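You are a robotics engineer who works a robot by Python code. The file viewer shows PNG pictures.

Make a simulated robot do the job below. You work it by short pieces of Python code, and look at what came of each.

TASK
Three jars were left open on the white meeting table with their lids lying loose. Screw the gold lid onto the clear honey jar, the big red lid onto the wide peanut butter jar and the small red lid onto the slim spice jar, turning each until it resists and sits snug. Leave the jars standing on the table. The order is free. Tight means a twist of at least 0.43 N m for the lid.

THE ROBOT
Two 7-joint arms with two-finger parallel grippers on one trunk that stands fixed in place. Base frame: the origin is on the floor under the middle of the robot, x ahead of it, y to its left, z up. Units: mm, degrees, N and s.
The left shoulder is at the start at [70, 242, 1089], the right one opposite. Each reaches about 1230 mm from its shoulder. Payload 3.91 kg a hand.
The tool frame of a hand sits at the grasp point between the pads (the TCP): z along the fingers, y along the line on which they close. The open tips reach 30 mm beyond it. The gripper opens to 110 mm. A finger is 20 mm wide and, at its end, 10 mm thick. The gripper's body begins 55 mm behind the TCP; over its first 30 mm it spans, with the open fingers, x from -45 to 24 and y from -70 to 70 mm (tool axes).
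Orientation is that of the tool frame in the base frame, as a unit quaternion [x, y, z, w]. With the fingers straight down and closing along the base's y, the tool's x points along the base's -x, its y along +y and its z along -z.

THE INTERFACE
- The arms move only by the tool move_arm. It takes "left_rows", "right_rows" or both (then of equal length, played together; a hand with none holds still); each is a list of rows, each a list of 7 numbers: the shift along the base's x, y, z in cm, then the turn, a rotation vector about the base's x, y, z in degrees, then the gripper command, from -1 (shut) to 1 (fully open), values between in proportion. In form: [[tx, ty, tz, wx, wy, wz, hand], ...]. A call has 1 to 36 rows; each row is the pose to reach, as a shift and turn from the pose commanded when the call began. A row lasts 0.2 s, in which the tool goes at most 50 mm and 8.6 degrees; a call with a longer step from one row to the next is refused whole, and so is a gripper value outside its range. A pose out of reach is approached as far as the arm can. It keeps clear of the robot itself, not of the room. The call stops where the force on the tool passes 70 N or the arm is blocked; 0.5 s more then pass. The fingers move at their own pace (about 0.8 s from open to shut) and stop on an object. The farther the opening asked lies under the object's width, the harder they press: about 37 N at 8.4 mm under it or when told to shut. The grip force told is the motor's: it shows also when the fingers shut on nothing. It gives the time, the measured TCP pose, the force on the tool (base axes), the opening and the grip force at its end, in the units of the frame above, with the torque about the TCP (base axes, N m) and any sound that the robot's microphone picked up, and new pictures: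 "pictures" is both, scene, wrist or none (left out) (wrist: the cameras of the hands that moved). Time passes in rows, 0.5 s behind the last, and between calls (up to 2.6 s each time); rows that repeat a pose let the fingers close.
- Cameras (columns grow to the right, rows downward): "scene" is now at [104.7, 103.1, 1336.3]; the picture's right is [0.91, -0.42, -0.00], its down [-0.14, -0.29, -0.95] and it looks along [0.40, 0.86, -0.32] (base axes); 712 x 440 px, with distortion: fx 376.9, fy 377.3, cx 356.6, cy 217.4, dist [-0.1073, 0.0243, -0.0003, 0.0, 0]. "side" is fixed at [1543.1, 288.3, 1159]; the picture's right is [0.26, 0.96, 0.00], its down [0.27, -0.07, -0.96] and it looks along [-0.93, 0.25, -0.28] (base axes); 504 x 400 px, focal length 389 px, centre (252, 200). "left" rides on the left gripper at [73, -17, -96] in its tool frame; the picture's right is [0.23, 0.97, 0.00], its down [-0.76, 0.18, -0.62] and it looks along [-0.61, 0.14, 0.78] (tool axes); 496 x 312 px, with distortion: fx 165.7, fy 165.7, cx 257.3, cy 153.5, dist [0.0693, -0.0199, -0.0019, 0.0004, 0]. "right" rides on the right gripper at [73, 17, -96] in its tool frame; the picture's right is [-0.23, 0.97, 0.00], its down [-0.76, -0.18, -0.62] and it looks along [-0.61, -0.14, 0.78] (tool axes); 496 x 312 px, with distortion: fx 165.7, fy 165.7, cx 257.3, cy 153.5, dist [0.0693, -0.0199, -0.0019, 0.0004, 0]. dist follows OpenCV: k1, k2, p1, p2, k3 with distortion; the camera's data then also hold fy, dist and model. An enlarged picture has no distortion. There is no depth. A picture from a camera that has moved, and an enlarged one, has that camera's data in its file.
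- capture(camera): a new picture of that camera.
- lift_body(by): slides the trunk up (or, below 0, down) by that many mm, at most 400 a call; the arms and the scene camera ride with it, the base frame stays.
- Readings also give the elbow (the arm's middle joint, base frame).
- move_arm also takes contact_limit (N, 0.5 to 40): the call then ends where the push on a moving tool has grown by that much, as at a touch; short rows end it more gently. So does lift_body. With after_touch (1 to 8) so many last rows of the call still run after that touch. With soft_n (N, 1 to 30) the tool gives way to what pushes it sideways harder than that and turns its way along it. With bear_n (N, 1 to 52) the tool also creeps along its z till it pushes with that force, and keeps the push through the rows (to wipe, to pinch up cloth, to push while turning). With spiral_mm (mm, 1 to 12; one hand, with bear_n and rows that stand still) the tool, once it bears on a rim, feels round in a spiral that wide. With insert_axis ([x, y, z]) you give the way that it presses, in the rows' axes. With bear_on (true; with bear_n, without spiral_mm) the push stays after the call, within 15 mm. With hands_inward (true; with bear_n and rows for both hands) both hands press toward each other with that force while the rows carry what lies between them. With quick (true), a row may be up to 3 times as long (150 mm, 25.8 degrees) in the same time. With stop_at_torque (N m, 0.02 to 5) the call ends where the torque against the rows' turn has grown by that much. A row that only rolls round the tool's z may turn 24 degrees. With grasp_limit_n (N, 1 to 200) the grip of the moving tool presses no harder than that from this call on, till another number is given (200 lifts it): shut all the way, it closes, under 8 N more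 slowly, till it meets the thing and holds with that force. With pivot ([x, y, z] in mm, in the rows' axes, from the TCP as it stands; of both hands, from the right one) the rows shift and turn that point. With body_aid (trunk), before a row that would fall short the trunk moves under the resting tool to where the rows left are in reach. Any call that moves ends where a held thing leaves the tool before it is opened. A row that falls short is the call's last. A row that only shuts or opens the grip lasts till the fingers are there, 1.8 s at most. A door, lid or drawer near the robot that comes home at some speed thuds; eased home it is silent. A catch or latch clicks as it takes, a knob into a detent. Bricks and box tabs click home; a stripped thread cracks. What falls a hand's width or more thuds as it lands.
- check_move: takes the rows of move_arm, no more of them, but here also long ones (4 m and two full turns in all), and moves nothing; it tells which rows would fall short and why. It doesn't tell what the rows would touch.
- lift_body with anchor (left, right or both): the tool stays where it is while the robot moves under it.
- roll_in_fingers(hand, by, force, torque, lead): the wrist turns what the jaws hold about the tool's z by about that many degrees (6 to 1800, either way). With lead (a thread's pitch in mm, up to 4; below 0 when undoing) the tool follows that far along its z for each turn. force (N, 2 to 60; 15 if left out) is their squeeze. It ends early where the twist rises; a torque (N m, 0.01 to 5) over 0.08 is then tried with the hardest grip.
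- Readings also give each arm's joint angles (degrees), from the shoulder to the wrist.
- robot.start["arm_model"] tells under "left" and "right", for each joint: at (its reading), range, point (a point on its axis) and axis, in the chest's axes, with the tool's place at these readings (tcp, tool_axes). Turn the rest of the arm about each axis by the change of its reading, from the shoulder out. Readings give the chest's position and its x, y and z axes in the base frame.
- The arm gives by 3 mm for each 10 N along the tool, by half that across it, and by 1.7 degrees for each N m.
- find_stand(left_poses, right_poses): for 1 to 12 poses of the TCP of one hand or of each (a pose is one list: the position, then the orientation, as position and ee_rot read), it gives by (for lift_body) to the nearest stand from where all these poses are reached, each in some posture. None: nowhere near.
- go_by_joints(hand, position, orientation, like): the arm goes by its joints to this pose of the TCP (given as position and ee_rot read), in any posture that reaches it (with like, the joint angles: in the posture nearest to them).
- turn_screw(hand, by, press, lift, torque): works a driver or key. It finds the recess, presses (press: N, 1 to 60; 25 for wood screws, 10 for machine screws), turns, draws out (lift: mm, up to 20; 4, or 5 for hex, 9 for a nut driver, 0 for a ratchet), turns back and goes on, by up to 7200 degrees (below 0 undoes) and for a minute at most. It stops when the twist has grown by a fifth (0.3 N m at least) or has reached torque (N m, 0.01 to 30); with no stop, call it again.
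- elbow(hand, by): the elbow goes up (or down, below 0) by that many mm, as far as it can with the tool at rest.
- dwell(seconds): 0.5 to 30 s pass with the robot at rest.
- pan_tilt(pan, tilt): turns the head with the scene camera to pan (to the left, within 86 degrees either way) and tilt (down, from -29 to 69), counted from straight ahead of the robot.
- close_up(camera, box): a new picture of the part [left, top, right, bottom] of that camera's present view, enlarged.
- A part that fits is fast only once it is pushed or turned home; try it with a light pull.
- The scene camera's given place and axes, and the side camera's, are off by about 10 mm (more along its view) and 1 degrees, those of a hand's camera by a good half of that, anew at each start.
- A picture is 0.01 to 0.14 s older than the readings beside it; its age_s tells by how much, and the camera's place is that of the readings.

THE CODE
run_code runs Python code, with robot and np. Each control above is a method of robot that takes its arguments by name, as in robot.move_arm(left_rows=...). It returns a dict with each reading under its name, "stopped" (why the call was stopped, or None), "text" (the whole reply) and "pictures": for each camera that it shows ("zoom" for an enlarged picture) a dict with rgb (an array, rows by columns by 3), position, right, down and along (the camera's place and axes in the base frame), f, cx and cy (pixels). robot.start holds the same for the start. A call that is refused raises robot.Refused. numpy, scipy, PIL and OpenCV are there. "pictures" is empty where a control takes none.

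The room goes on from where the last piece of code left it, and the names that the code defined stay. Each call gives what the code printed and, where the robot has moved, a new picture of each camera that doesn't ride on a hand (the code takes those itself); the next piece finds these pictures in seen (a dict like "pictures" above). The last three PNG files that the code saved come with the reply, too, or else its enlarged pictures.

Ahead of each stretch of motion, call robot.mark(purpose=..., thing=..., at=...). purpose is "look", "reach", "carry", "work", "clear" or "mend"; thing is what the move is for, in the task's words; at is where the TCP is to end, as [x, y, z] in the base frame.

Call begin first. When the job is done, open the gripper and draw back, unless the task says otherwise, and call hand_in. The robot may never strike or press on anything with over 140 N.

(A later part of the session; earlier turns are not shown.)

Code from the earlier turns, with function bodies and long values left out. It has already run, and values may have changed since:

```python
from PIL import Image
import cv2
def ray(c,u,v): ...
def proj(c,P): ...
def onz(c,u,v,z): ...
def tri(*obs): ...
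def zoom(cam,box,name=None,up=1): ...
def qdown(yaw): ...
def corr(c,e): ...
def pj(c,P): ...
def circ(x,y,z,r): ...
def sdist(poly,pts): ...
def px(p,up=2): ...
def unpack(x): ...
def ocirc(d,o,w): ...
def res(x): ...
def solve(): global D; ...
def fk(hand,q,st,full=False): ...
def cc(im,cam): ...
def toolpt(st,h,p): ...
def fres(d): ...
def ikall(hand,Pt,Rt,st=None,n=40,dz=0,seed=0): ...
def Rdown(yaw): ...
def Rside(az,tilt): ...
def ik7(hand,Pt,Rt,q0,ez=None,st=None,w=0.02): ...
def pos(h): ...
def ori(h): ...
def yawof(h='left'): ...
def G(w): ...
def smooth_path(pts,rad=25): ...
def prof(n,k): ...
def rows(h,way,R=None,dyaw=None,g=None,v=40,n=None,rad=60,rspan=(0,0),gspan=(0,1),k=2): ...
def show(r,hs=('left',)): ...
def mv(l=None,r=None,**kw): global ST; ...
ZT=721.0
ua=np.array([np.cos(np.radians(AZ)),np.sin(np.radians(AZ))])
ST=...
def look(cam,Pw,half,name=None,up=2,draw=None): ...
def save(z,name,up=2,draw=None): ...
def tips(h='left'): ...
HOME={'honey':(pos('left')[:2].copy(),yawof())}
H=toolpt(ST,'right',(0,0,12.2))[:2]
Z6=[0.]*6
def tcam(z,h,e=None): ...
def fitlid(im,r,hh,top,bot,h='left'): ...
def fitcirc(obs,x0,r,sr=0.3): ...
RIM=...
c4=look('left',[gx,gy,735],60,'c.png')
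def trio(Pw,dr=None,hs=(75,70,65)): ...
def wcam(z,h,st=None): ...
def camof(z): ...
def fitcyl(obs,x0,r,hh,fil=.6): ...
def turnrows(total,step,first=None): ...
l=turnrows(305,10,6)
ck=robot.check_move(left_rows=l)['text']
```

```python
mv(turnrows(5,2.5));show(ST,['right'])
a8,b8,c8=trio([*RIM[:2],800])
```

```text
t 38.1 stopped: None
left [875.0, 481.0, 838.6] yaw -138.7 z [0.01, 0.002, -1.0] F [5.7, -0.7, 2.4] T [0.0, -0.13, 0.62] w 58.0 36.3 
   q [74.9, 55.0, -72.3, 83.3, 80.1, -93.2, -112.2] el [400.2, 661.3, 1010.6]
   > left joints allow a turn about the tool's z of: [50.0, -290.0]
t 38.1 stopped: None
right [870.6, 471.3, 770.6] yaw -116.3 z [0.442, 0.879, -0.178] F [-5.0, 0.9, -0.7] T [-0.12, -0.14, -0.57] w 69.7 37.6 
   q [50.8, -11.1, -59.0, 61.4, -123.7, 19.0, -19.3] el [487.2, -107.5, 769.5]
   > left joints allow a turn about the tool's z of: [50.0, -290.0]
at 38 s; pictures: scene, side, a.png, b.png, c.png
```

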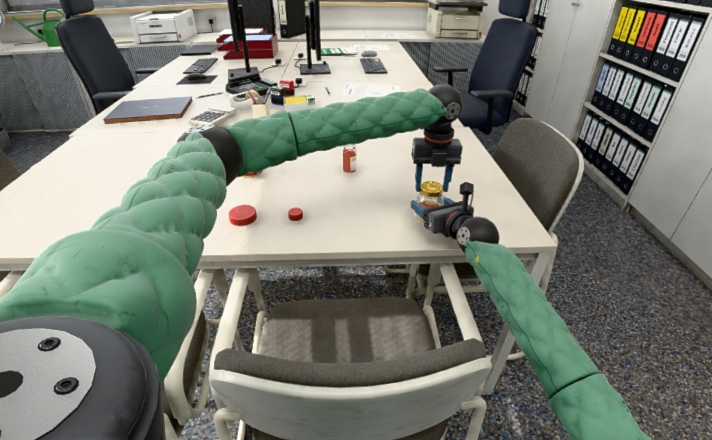

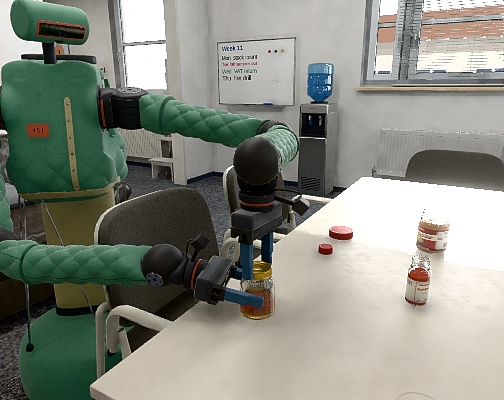

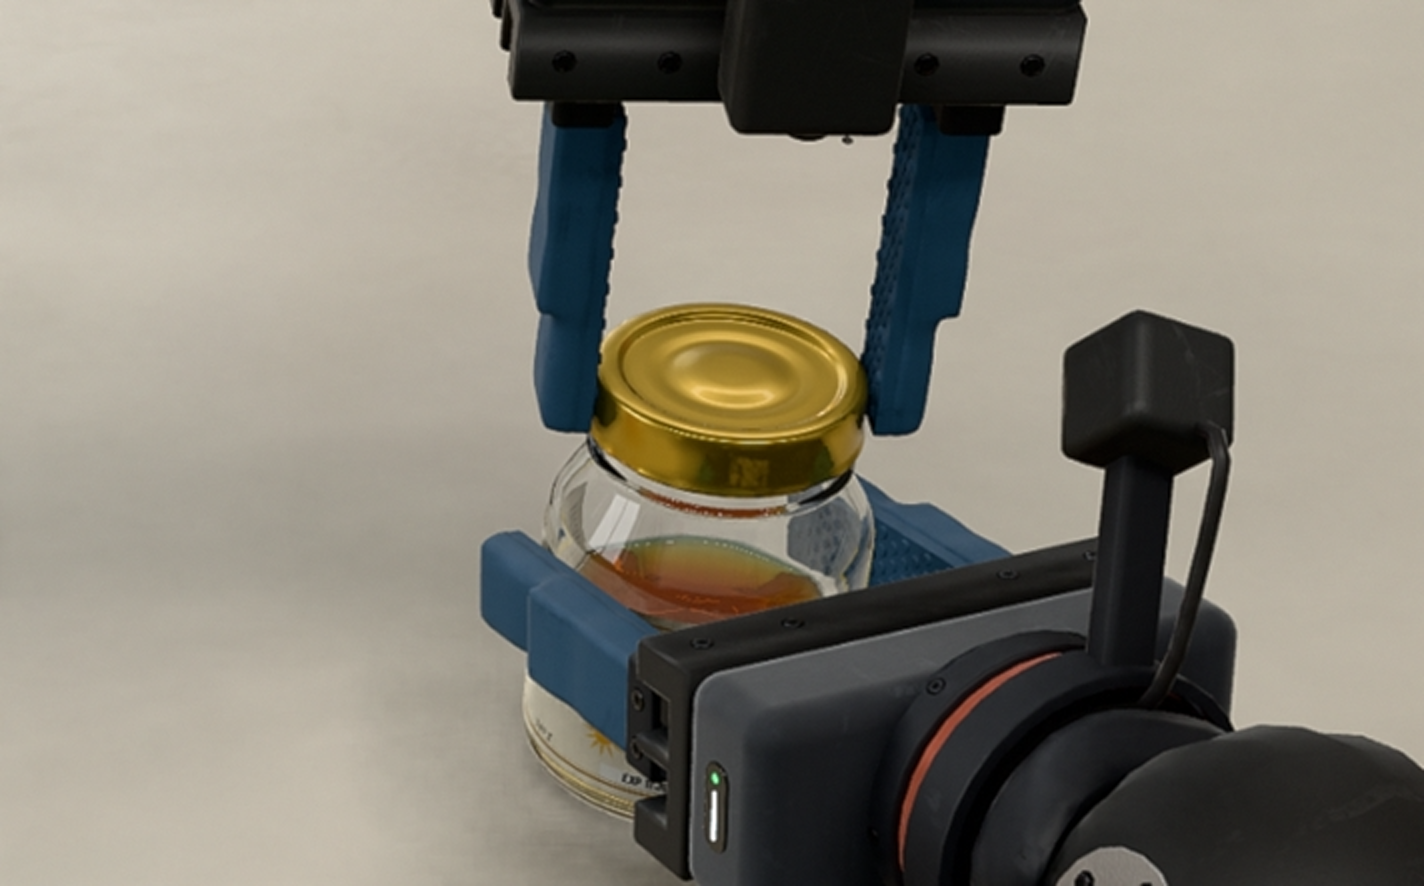

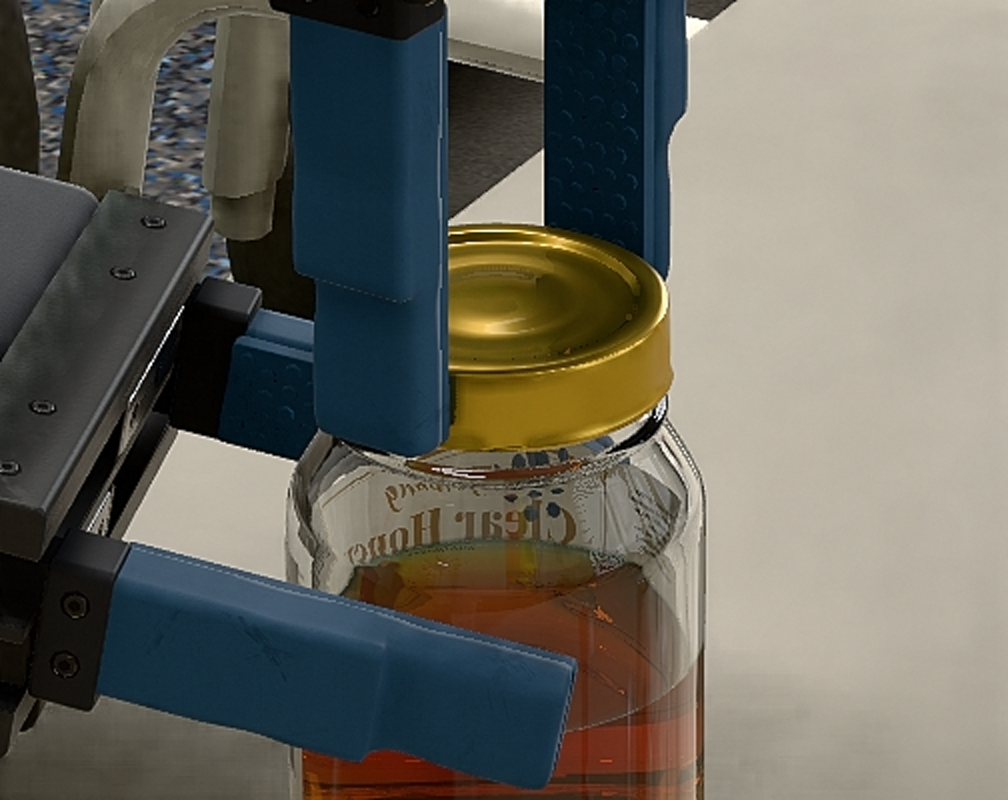

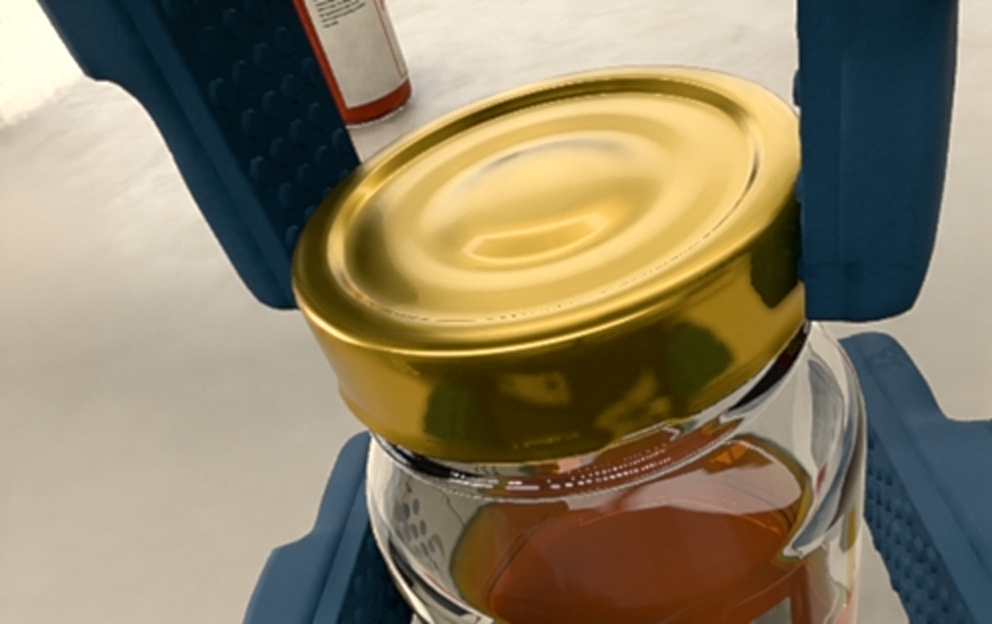

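```python
robot.mark(purpose='work',thing='gold lid',at=list(pos('left')))
mv([[0,0,0,0,0,-2,-1],[0,0,0,0,0,-4,-1]])
robot.mark(purpose='clear',thing='clear honey jar',at=list(pos('right')))
mv(r=[Z6+[1]]);show(ST)
p=pos('left');hp=HOME['honey'][0];y0=yawof()
l=rows('left',[p+[*(15*ua),20],[*(H+80*ua),p[2]+26],[860,670,p[2]+30],[*hp,p[2]+28],[*hp,p[2]+4]],R=Rdown(y0+178),dyaw=178,n=26,rspan=(1,1),rad=45)
l+=[l[-1][:2]+[0.1]+l[-1][3:],l[-1][:2]+[-0.12]+l[-1][3:]]
ck=robot.check_move(left_rows=l)['text'];print(ck)
if ck.startswith('every') and ST['right_width']>100:
    robot.mark(purpose='carry',thing='clear honey jar',at=[*hp,p[2]])
    mv(l)
    a=look('scene',[*hp,780],130,'a.png');b=look('side',[*hp,780],110,'b.png',draw=[ocirc(D,'honey','bot')])
```

```text
t 38.8 stopped: None
left [875.4, 481.3, 838.5] yaw -142.3 z [0.008, -0.004, -1.0] F [7.3, -0.1, 2.0] T [0.03, -0.33, 0.63] w 58.1 35.6 
   q [75.4, 55.1, -73.2, 83.1, 80.5, -92.8, -115.8] el [399.6, 665.6, 1015.5]
   > left joints allow a turn about the tool's z of: [50.0, -290.0]
t 40.0 stopped: None
right [871.0, 470.3, 771.3] yaw -117.0 z [0.444, 0.878, -0.178] F [-0.1, 0.1, -0.7] T [-0.02, 0.06, 0.0] w 109.4 0.1 
   q [50.7, -11.2, -58.8, 61.2, -123.6, 19.1, -19.6] el [486.7, -104.8, 774.9]
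   > right joints allow a turn about the tool's z of: [40.0, -220.0]
t 40.0 stopped: None
left [873.9, 480.6, 838.0] yaw -143.7 z [0.001, -0.004, -1.0] F [2.5, -0.2, 2.7] T [0.0, -0.11, -0.02] w 58.1 36.2 
   q [75.4, 55.1, -73.2, 83.1, 80.8, -93.0, -117.4] el [399.6, 665.6, 1015.5]
   > right joints allow a turn about the tool's z of: [40.0, -220.0]
every row is in reach
t 45.8 stopped: None
left [685.8, 890.8, 838.3] yaw 34.0 z [0.002, -0.001, -1.0] F [0.0, -0.7, -0.6] T [0.01, 0.0, -0.03] w 58.1 36.7 
   q [66.8, 80.5, -67.1, 72.5, 86.2, -88.2, 25.3] el [188.1, 771.8, 1052.5]
   > left joints allow a turn about the tool's z of: [190.0, -140.0]
at 46 s; pictures: scene, side, a.png, b.png
```

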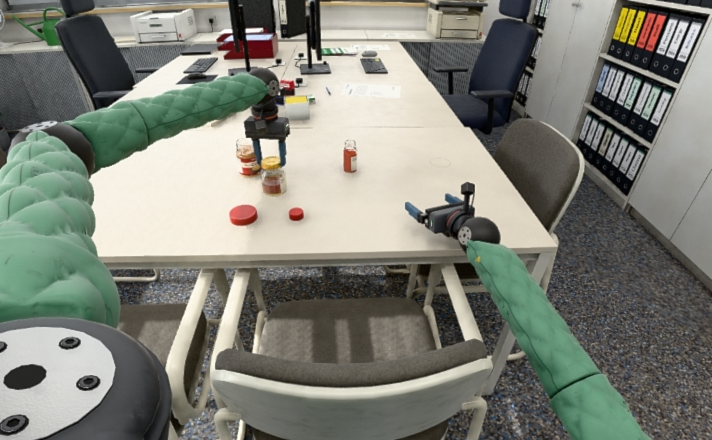

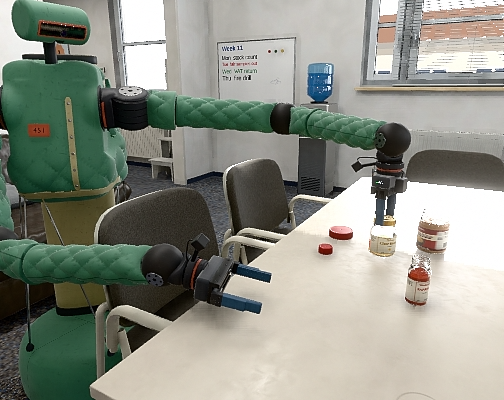

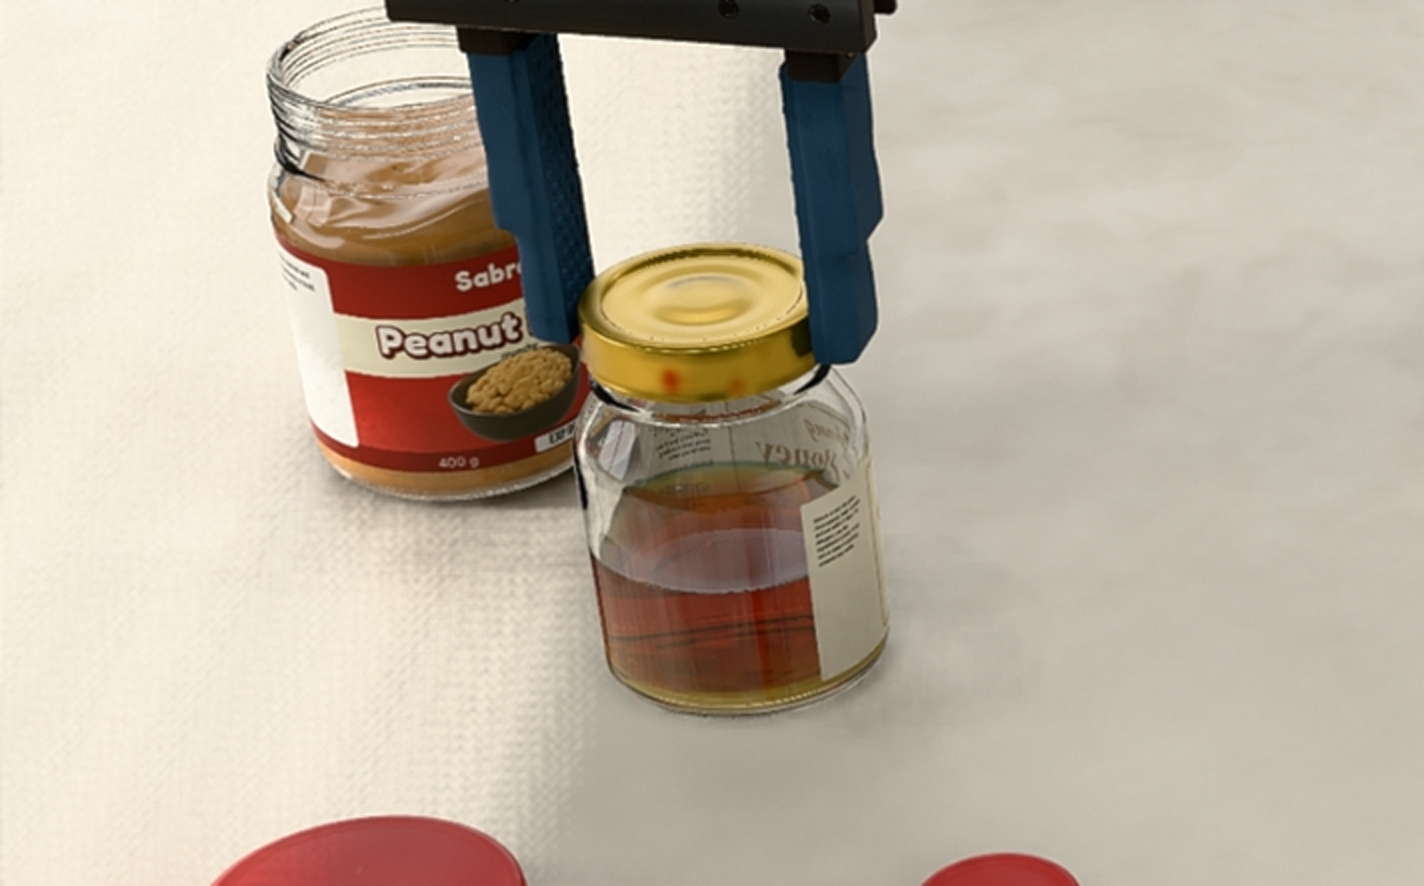

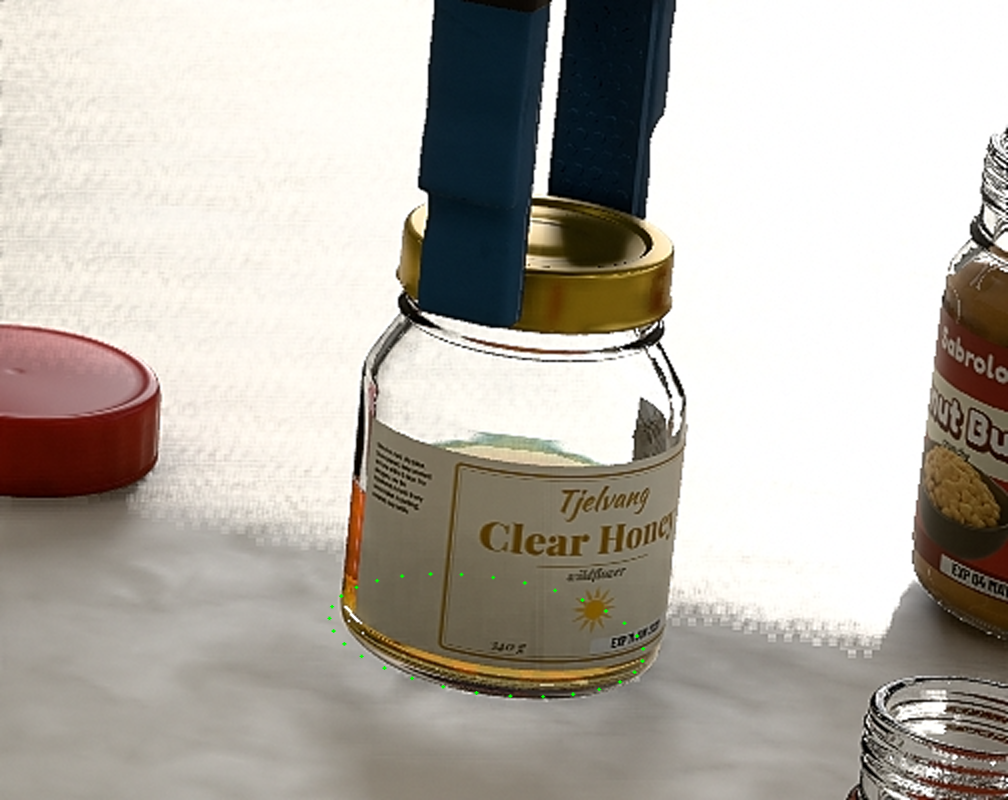

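```python
def samebox(z,cam):
    c=robot.capture(camera=cam)['pictures'][cam];Hh,W=z['rgb'].shape[:2]
    pts=np.array([[(u-z['cx'])/z['f'],(v-z['cy'])/z['f'],1] for u,v in [(0,0),(W,Hh)]])
    q=proj({**c,'position':np.zeros(3),'right':np.eye(3)[0],'down':np.eye(3)[1],'along':np.eye(3)[2]},pts)
    n=robot.close_up(camera=cam,box=[int(round(x)) for x in q.ravel()])['pictures']['zoom'];n['cam']=cam;return n
c9=samebox(c4,'left')
def unwrap(z,r,z0,z1,h='left'):
    an=np.radians(np.linspace(-70,70,1121));zz=np.linspace(z0,z1,240);AA,ZZ=np.meshgrid(an,zz)
    q=pj(tcam(z,h),np.stack([r*np.cos(AA),r*np.sin(AA),ZZ],-1).reshape(-1,3)).reshape(240,-1,2).astype(np.float32)
    return cv2.remap(np.ascontiguousarray(z['rgb']),q[...,0],q[...,1],cv2.INTER_CUBIC)
Image.fromarray(np.vstack([unwrap(c4,29.2,18,38),unwrap(c9,29.2,18,38)])).save('a.png');save(c9,'b.png')
```

```text
at 46 s; pictures: a.png, b.png
```

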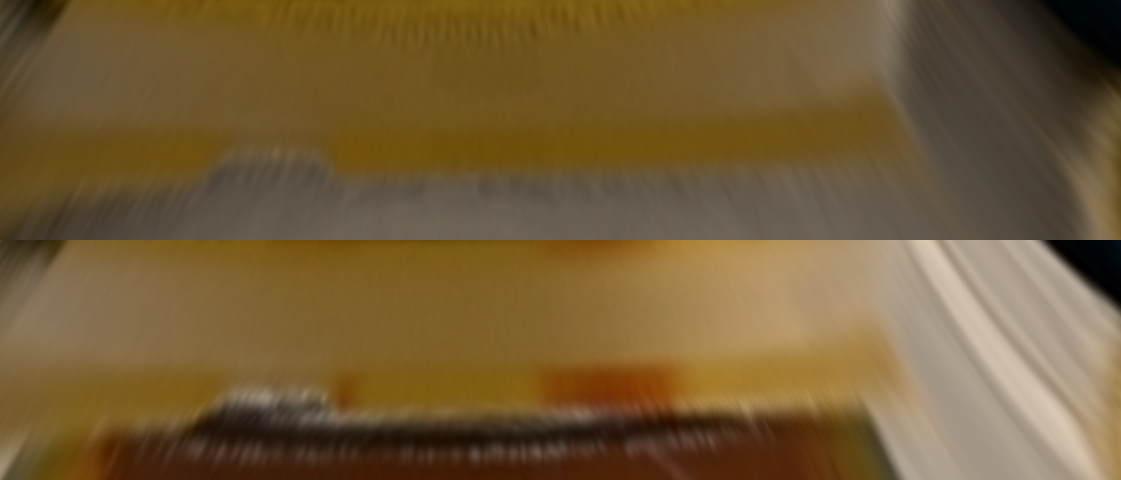

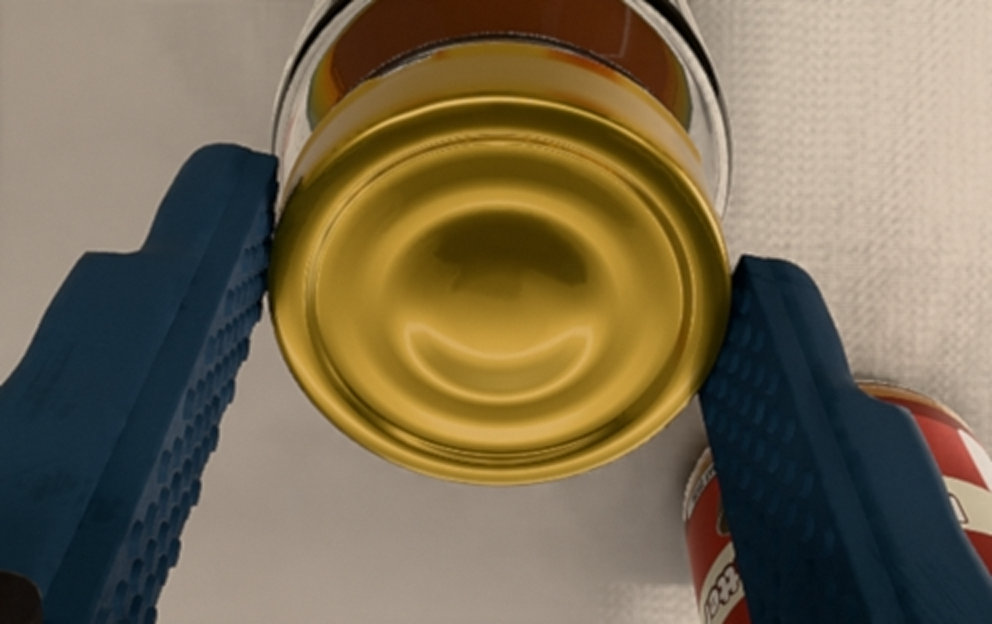

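```python
robot.mark(purpose='clear',thing='clear honey jar',at=list(pos('left')))
mv([Z6+[G(94)]])
p=pos('left');jx,jy=D['pb'][:2];rim=D['zt'][0]+D['pb'][3]
l=rows('left',[[p[0],p[1],892],[jx,jy,895],[jx,jy,rim+15]],R=Rdown(-47),rad=30,rspan=(1,1))
print(np.array(l)[:,:3]*10+p)
ck=robot.check_move(left_rows=l)['text'];print(ck)
if ck.startswith('every'):
    robot.mark(purpose='reach',thing='wide peanut butter jar',at=[jx,jy,rim+15])
    mv(l)
    dr=[ocirc(D,'pb','top'),tips()]
    a=look('scene',[jx,jy,815],130,'a.png',draw=dr);b=look('side',[jx,jy,815],110,'b.png',draw=dr);c=look('left',[jx,jy,825],80,'c.png',draw=[circ(*pos('left')[:2],rim,33.5)])
```

```text
t 46.6 stopped: None
left [686.3, 889.6, 837.1] yaw 34.0 z [0.001, -0.002, -1.0] F [-1.2, -0.6, -0.2] T [-0.02, -0.01, -0.02] w 93.8 0.0 
   q [66.7, 80.4, -67.1, 72.4, 86.2, -88.1, 25.3] el [188.9, 770.2, 1054.4]
   > left joints allow a turn about the tool's z of: [190.0, -140.0]
[[ 686.3   889.6   842.58]
 [ 686.3   889.6   855.88]
 [ 686.6   892.06  876.72]
 [ 688.39  906.91  890.59]
 [ 690.9   927.67  892.79]
 [ 693.44  948.64  893.22]
 [ 695.98  969.62  893.66]
 [ 698.51  990.59  894.09]
 [ 701.05 1011.55  894.02]
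 [ 703.21 1029.47  884.41]
 [ 703.82 1034.48  864.26]
 [ 703.82 1034.48  850.96]
 [ 703.82 1034.48  845.48]]
every row is in reach
t 50.2 stopped: None
left [702.9, 1035.5, 845.2] yaw -46.8 z [-0.003, -0.001, -1.0] F [0.0, 0.0, 0.4] T [0.01, 0.01, -0.04] w 93.8 0.1 
   q [74.1, 69.5, -65.9, 39.5, 79.4, -91.0, -78.1] el [288.4, 738.0, 1047.4]
   > left joints allow a turn about the tool's z of: [90.0, -250.0]
at 50 s; pictures: scene, side, a.png, b.png, c.png
```

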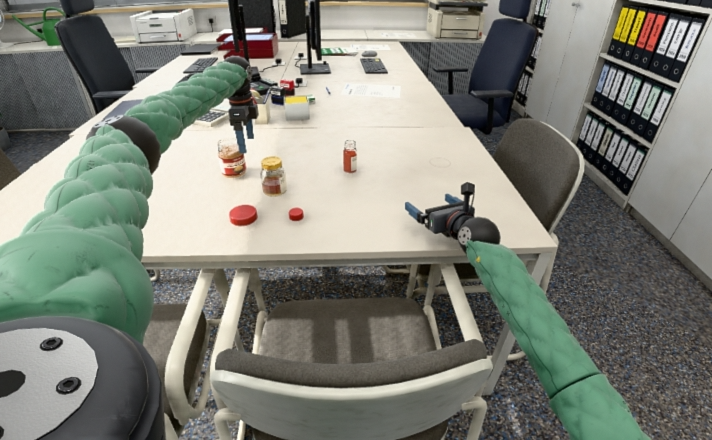

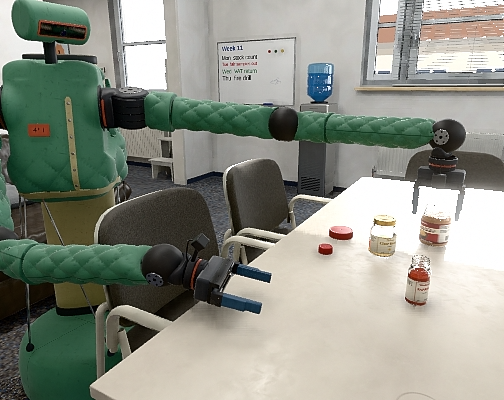

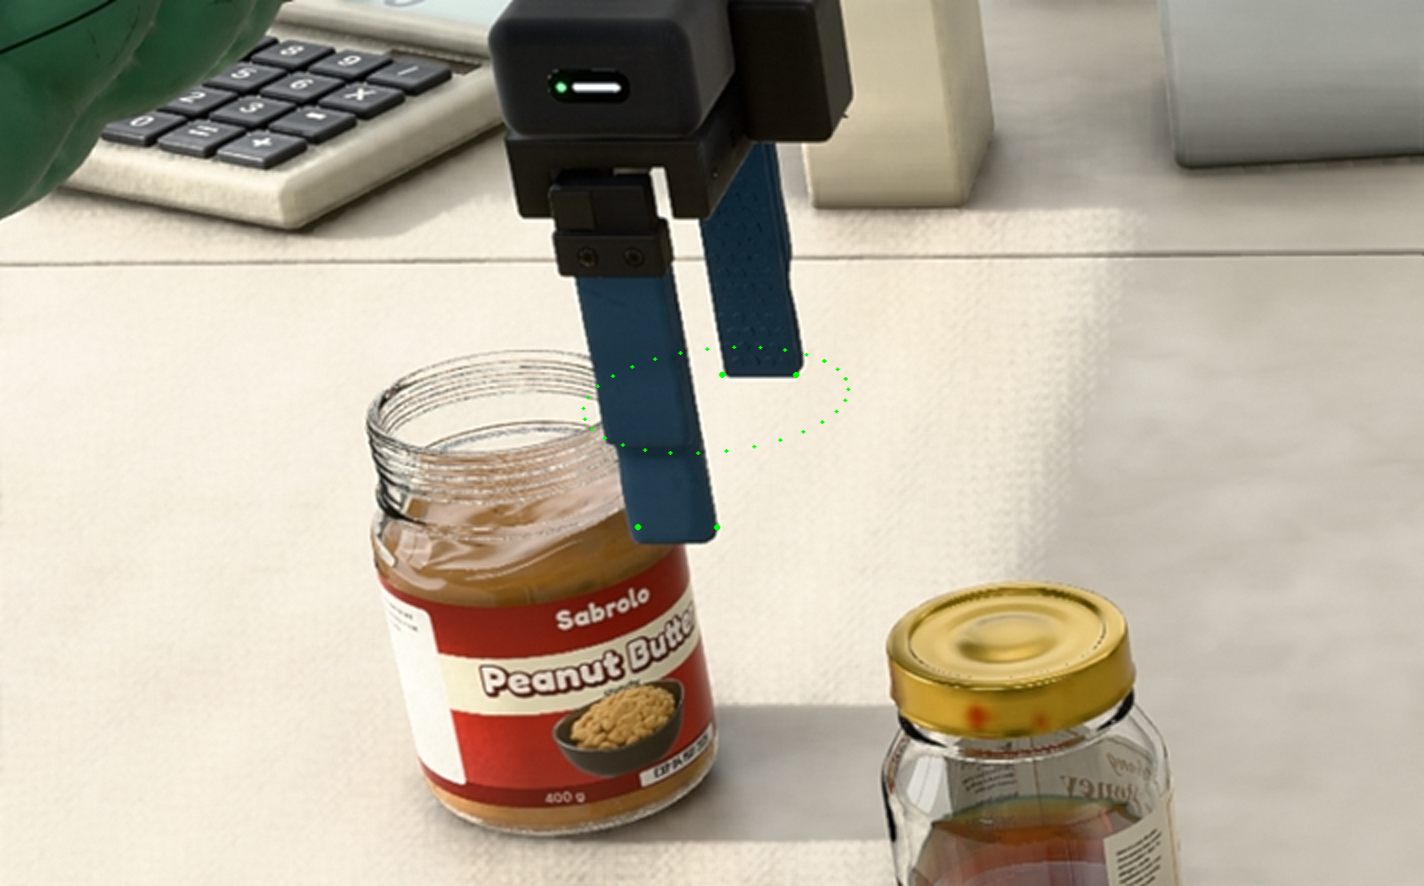

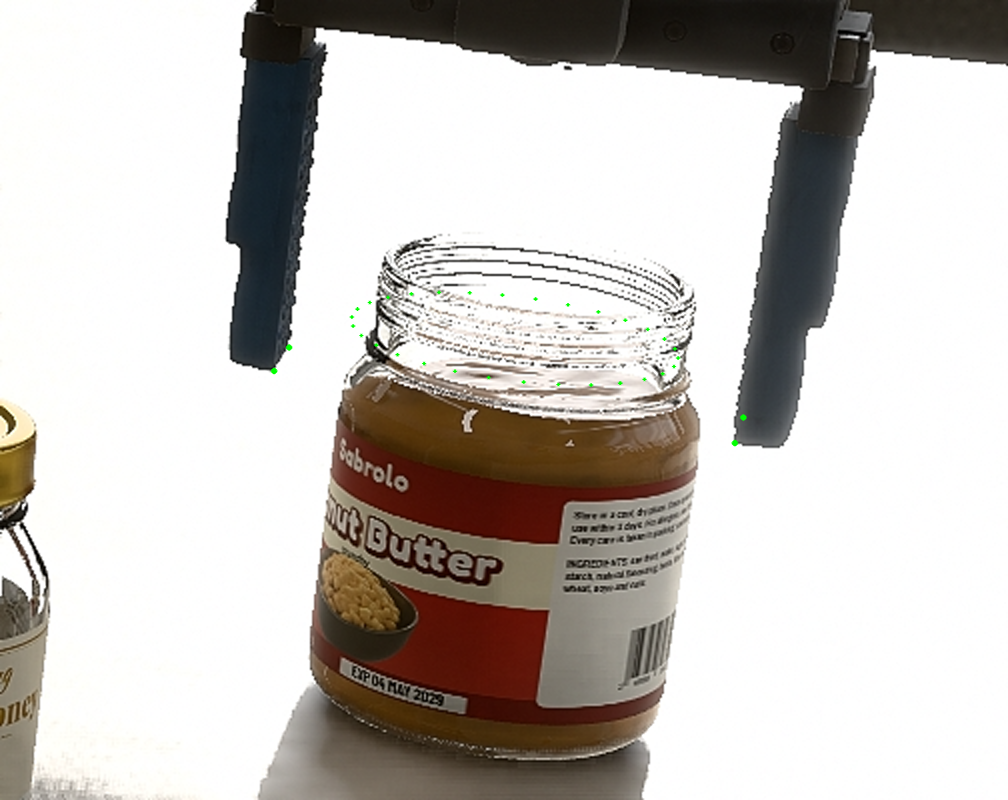

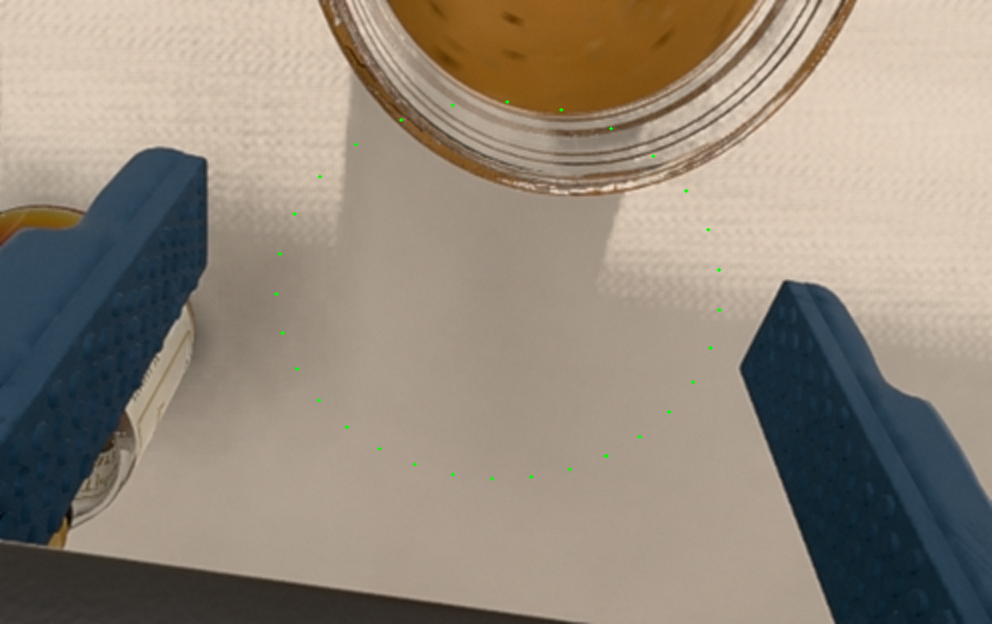

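```python
print(ST['text'])
N=fitcirc([(a,[(367,420),(420,371),(520,350),(580,355)]),(b,[(380,265),(430,236),(694,293),(660,259)])],[657,1062,rim],33.6)
Nb=fitcirc([(a,[(422,790),(470,825),(560,836),(660,815),(718,760)]),(b,[(309,672),(400,735),(530,759),(610,750),(652,722)])],[657,1062,ZT],38.3)
print(ori('left').inv().apply(N[:3]-pos('left')))
dr=[circ(*N),circ(*Nb),ocirc(D,'spice','top'),ocirc(D,'big','top'),ocirc(D,'small','top')]
a=look('scene',[720,880,780],270,'a.png',draw=dr);b=look('side',[720,880,780],220,'b.png',draw=dr);c=look('left',N[:3],110,'c.png',draw=dr[:1])
```

```text
time: 50.2
left_position: [702.9, 1035.5, 845.2]
left_ee_rot: [0.397, 0.918, -0.001, -0.001]
left_wrist_force: [0.0, 0.0, 0.4]
left_wrist_torque: [0.01, 0.01, -0.04]
left_width: 93.8
left_finger_force: 0.1
left_joint angles: [74.1, 69.5, -65.9, 39.5, 79.4, -91.0, -78.1]
left_elbow: [288.4, 738.0, 1047.4]
right_position: [870.6, 470.5, 771.1]
right_ee_rot: [0.654, 0.402, 0.545, -0.336]
right_wrist_force: [-0.4, -0.9, 0.6]
right_wrist_torque: [0.01, 0.01, -0.02]
right_width: 109.4
right_finger_force: 0.2
right_joint angles: [50.7, -11.1, -58.8, 61.3, -123.1, 19.0, -19.8]
right_elbow: [486.1, -108.7, 771.9]
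left joints allow a turn about the tool's z of: [90.0, -250.0]
trunk travel left (down, up): [-535.0, 405.0]
chest position: [10.3, 7.8, 1088.5]
chest axes: [[1.0, -0.0001, -0.0092], [0.0, 1.0, -0.0077], [0.0092, 0.0077, 0.9999]]
head pan, tilt: [42.0, 34.1]
circle [ 664.53 1073.45  830.23   33.75] res [-0.28 -0.72 -0.09 -0.82  0.84 -0.69  0.16  2.65  0.5 ]
circle [ 663.73 1074.41  722.39   38.48] res [ 1.97 -0.96  0.48  2.25  1.76 -1.66 -0.74  0.17 -1.55 -0.23  0.6 ]
[53.92 -1.93 15.03]
at 50 s; pictures: a.png, b.png, c.png
```

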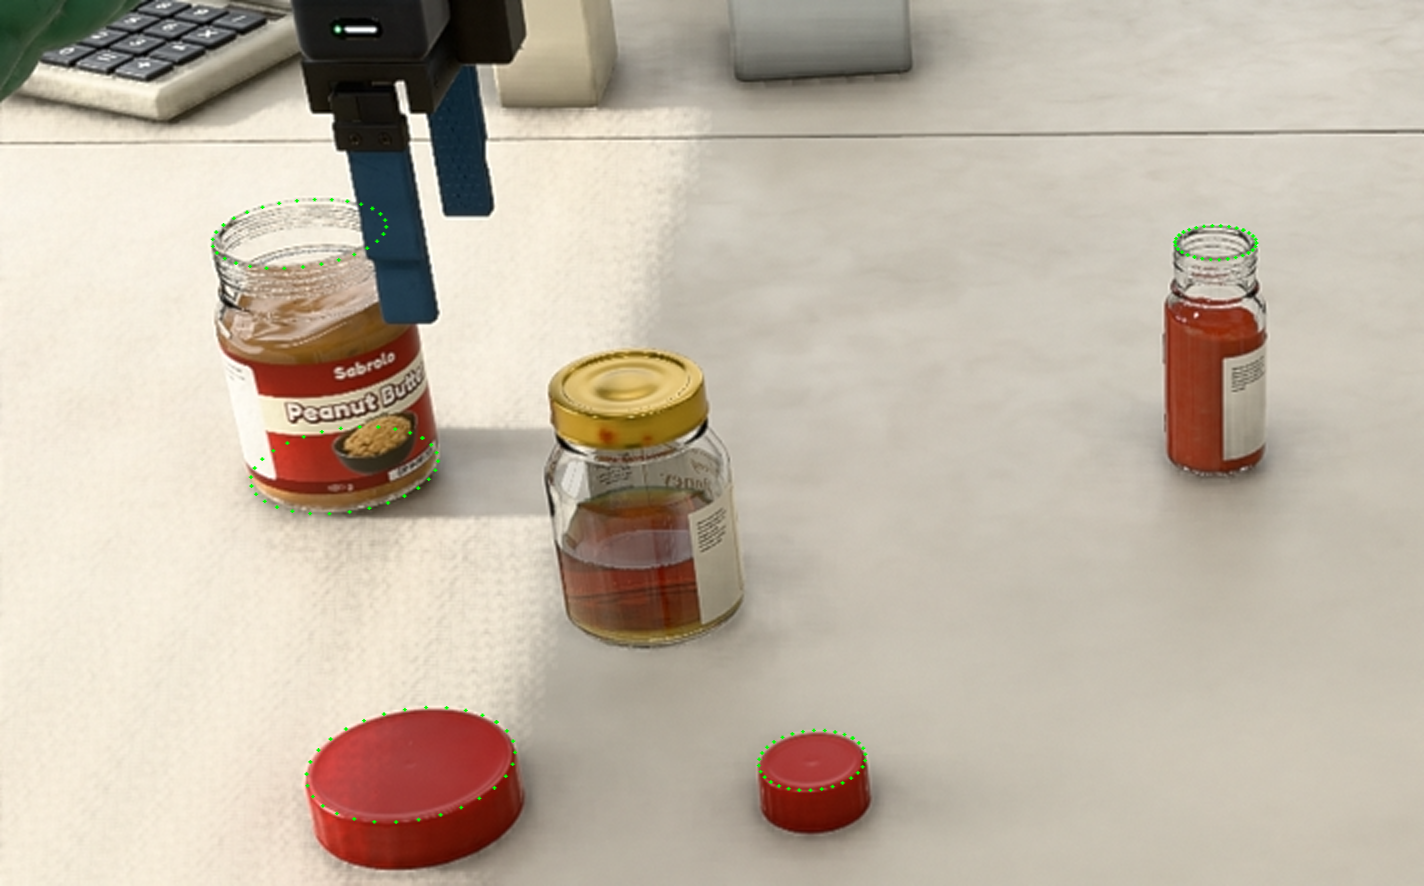

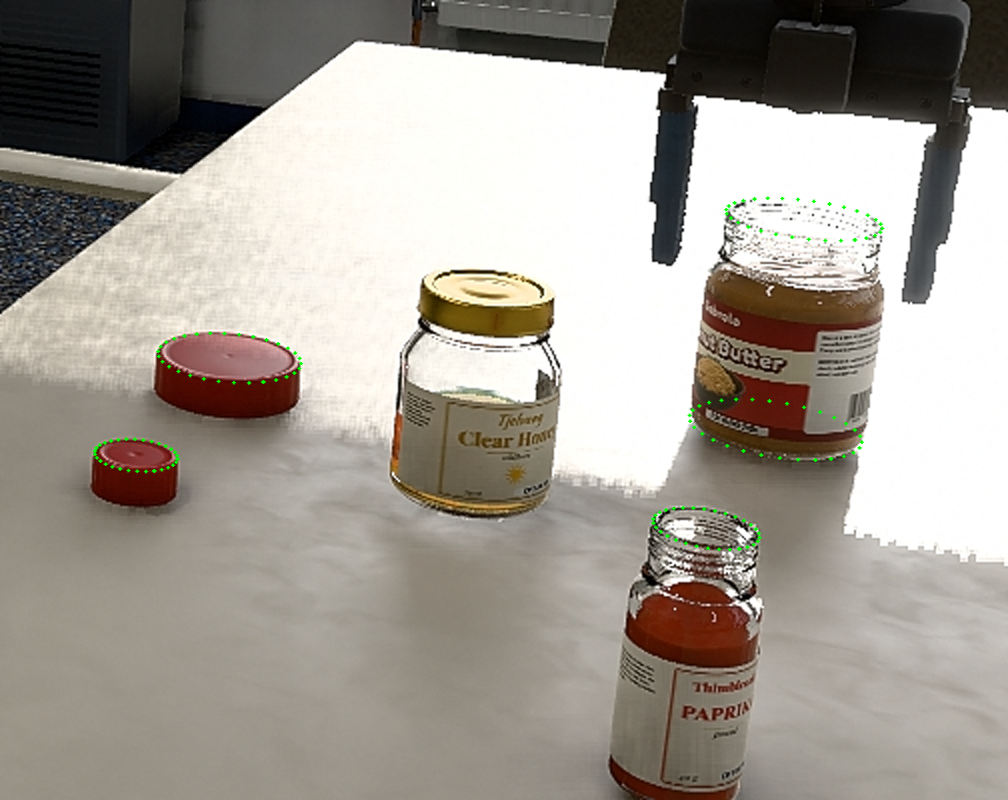

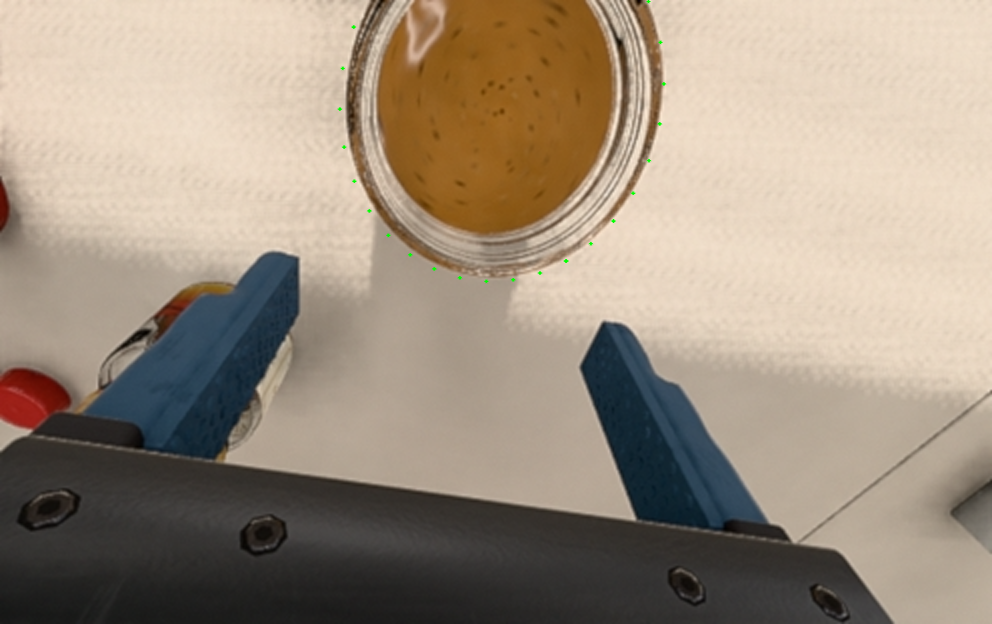

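```python
jx,jy=664.4,1073.8
l=rows('left',[[jx,jy,rim+15]],n=4,k=1)
ck=robot.check_move(left_rows=l)['text'];print(ck)
if ck.startswith('every'):
    robot.mark(purpose='reach',thing='wide peanut butter jar',at=[jx,jy,rim+15])
    mv(l)
    dr=[circ(*N),tips()]
    a=look('scene',[jx,jy,815],130,'a.png',draw=dr);b=look('side',[jx,jy,815],110,'b.png',draw=dr)
def handlook(name,circles,half=75,zc=20):
    z=look('left',toolpt(ST,'left',(0,0,zc)),half);t={**tcam(z,'left'),'cam':'tool'}
    save(t,name,2,[circ(*x) for x in circles]);return z
c=handlook('c.png',[(0,0,15,33.6)])
```

```text
every row is in reach
t 51.4 stopped: None
left [664.8, 1071.0, 845.2] yaw -46.8 z [-0.001, -0.002, -1.0] F [0.0, -0.6, 0.0] T [-0.03, 0.01, -0.03] w 93.8 0.1 
   q [73.2, 71.5, -64.9, 37.2, 79.6, -90.9, -82.3] el [268.3, 744.1, 1047.8]
   > left joints allow a turn about the tool's z of: [80.0, -250.0]
at 51 s; pictures: scene, side, a.png, b.png, c.png
```

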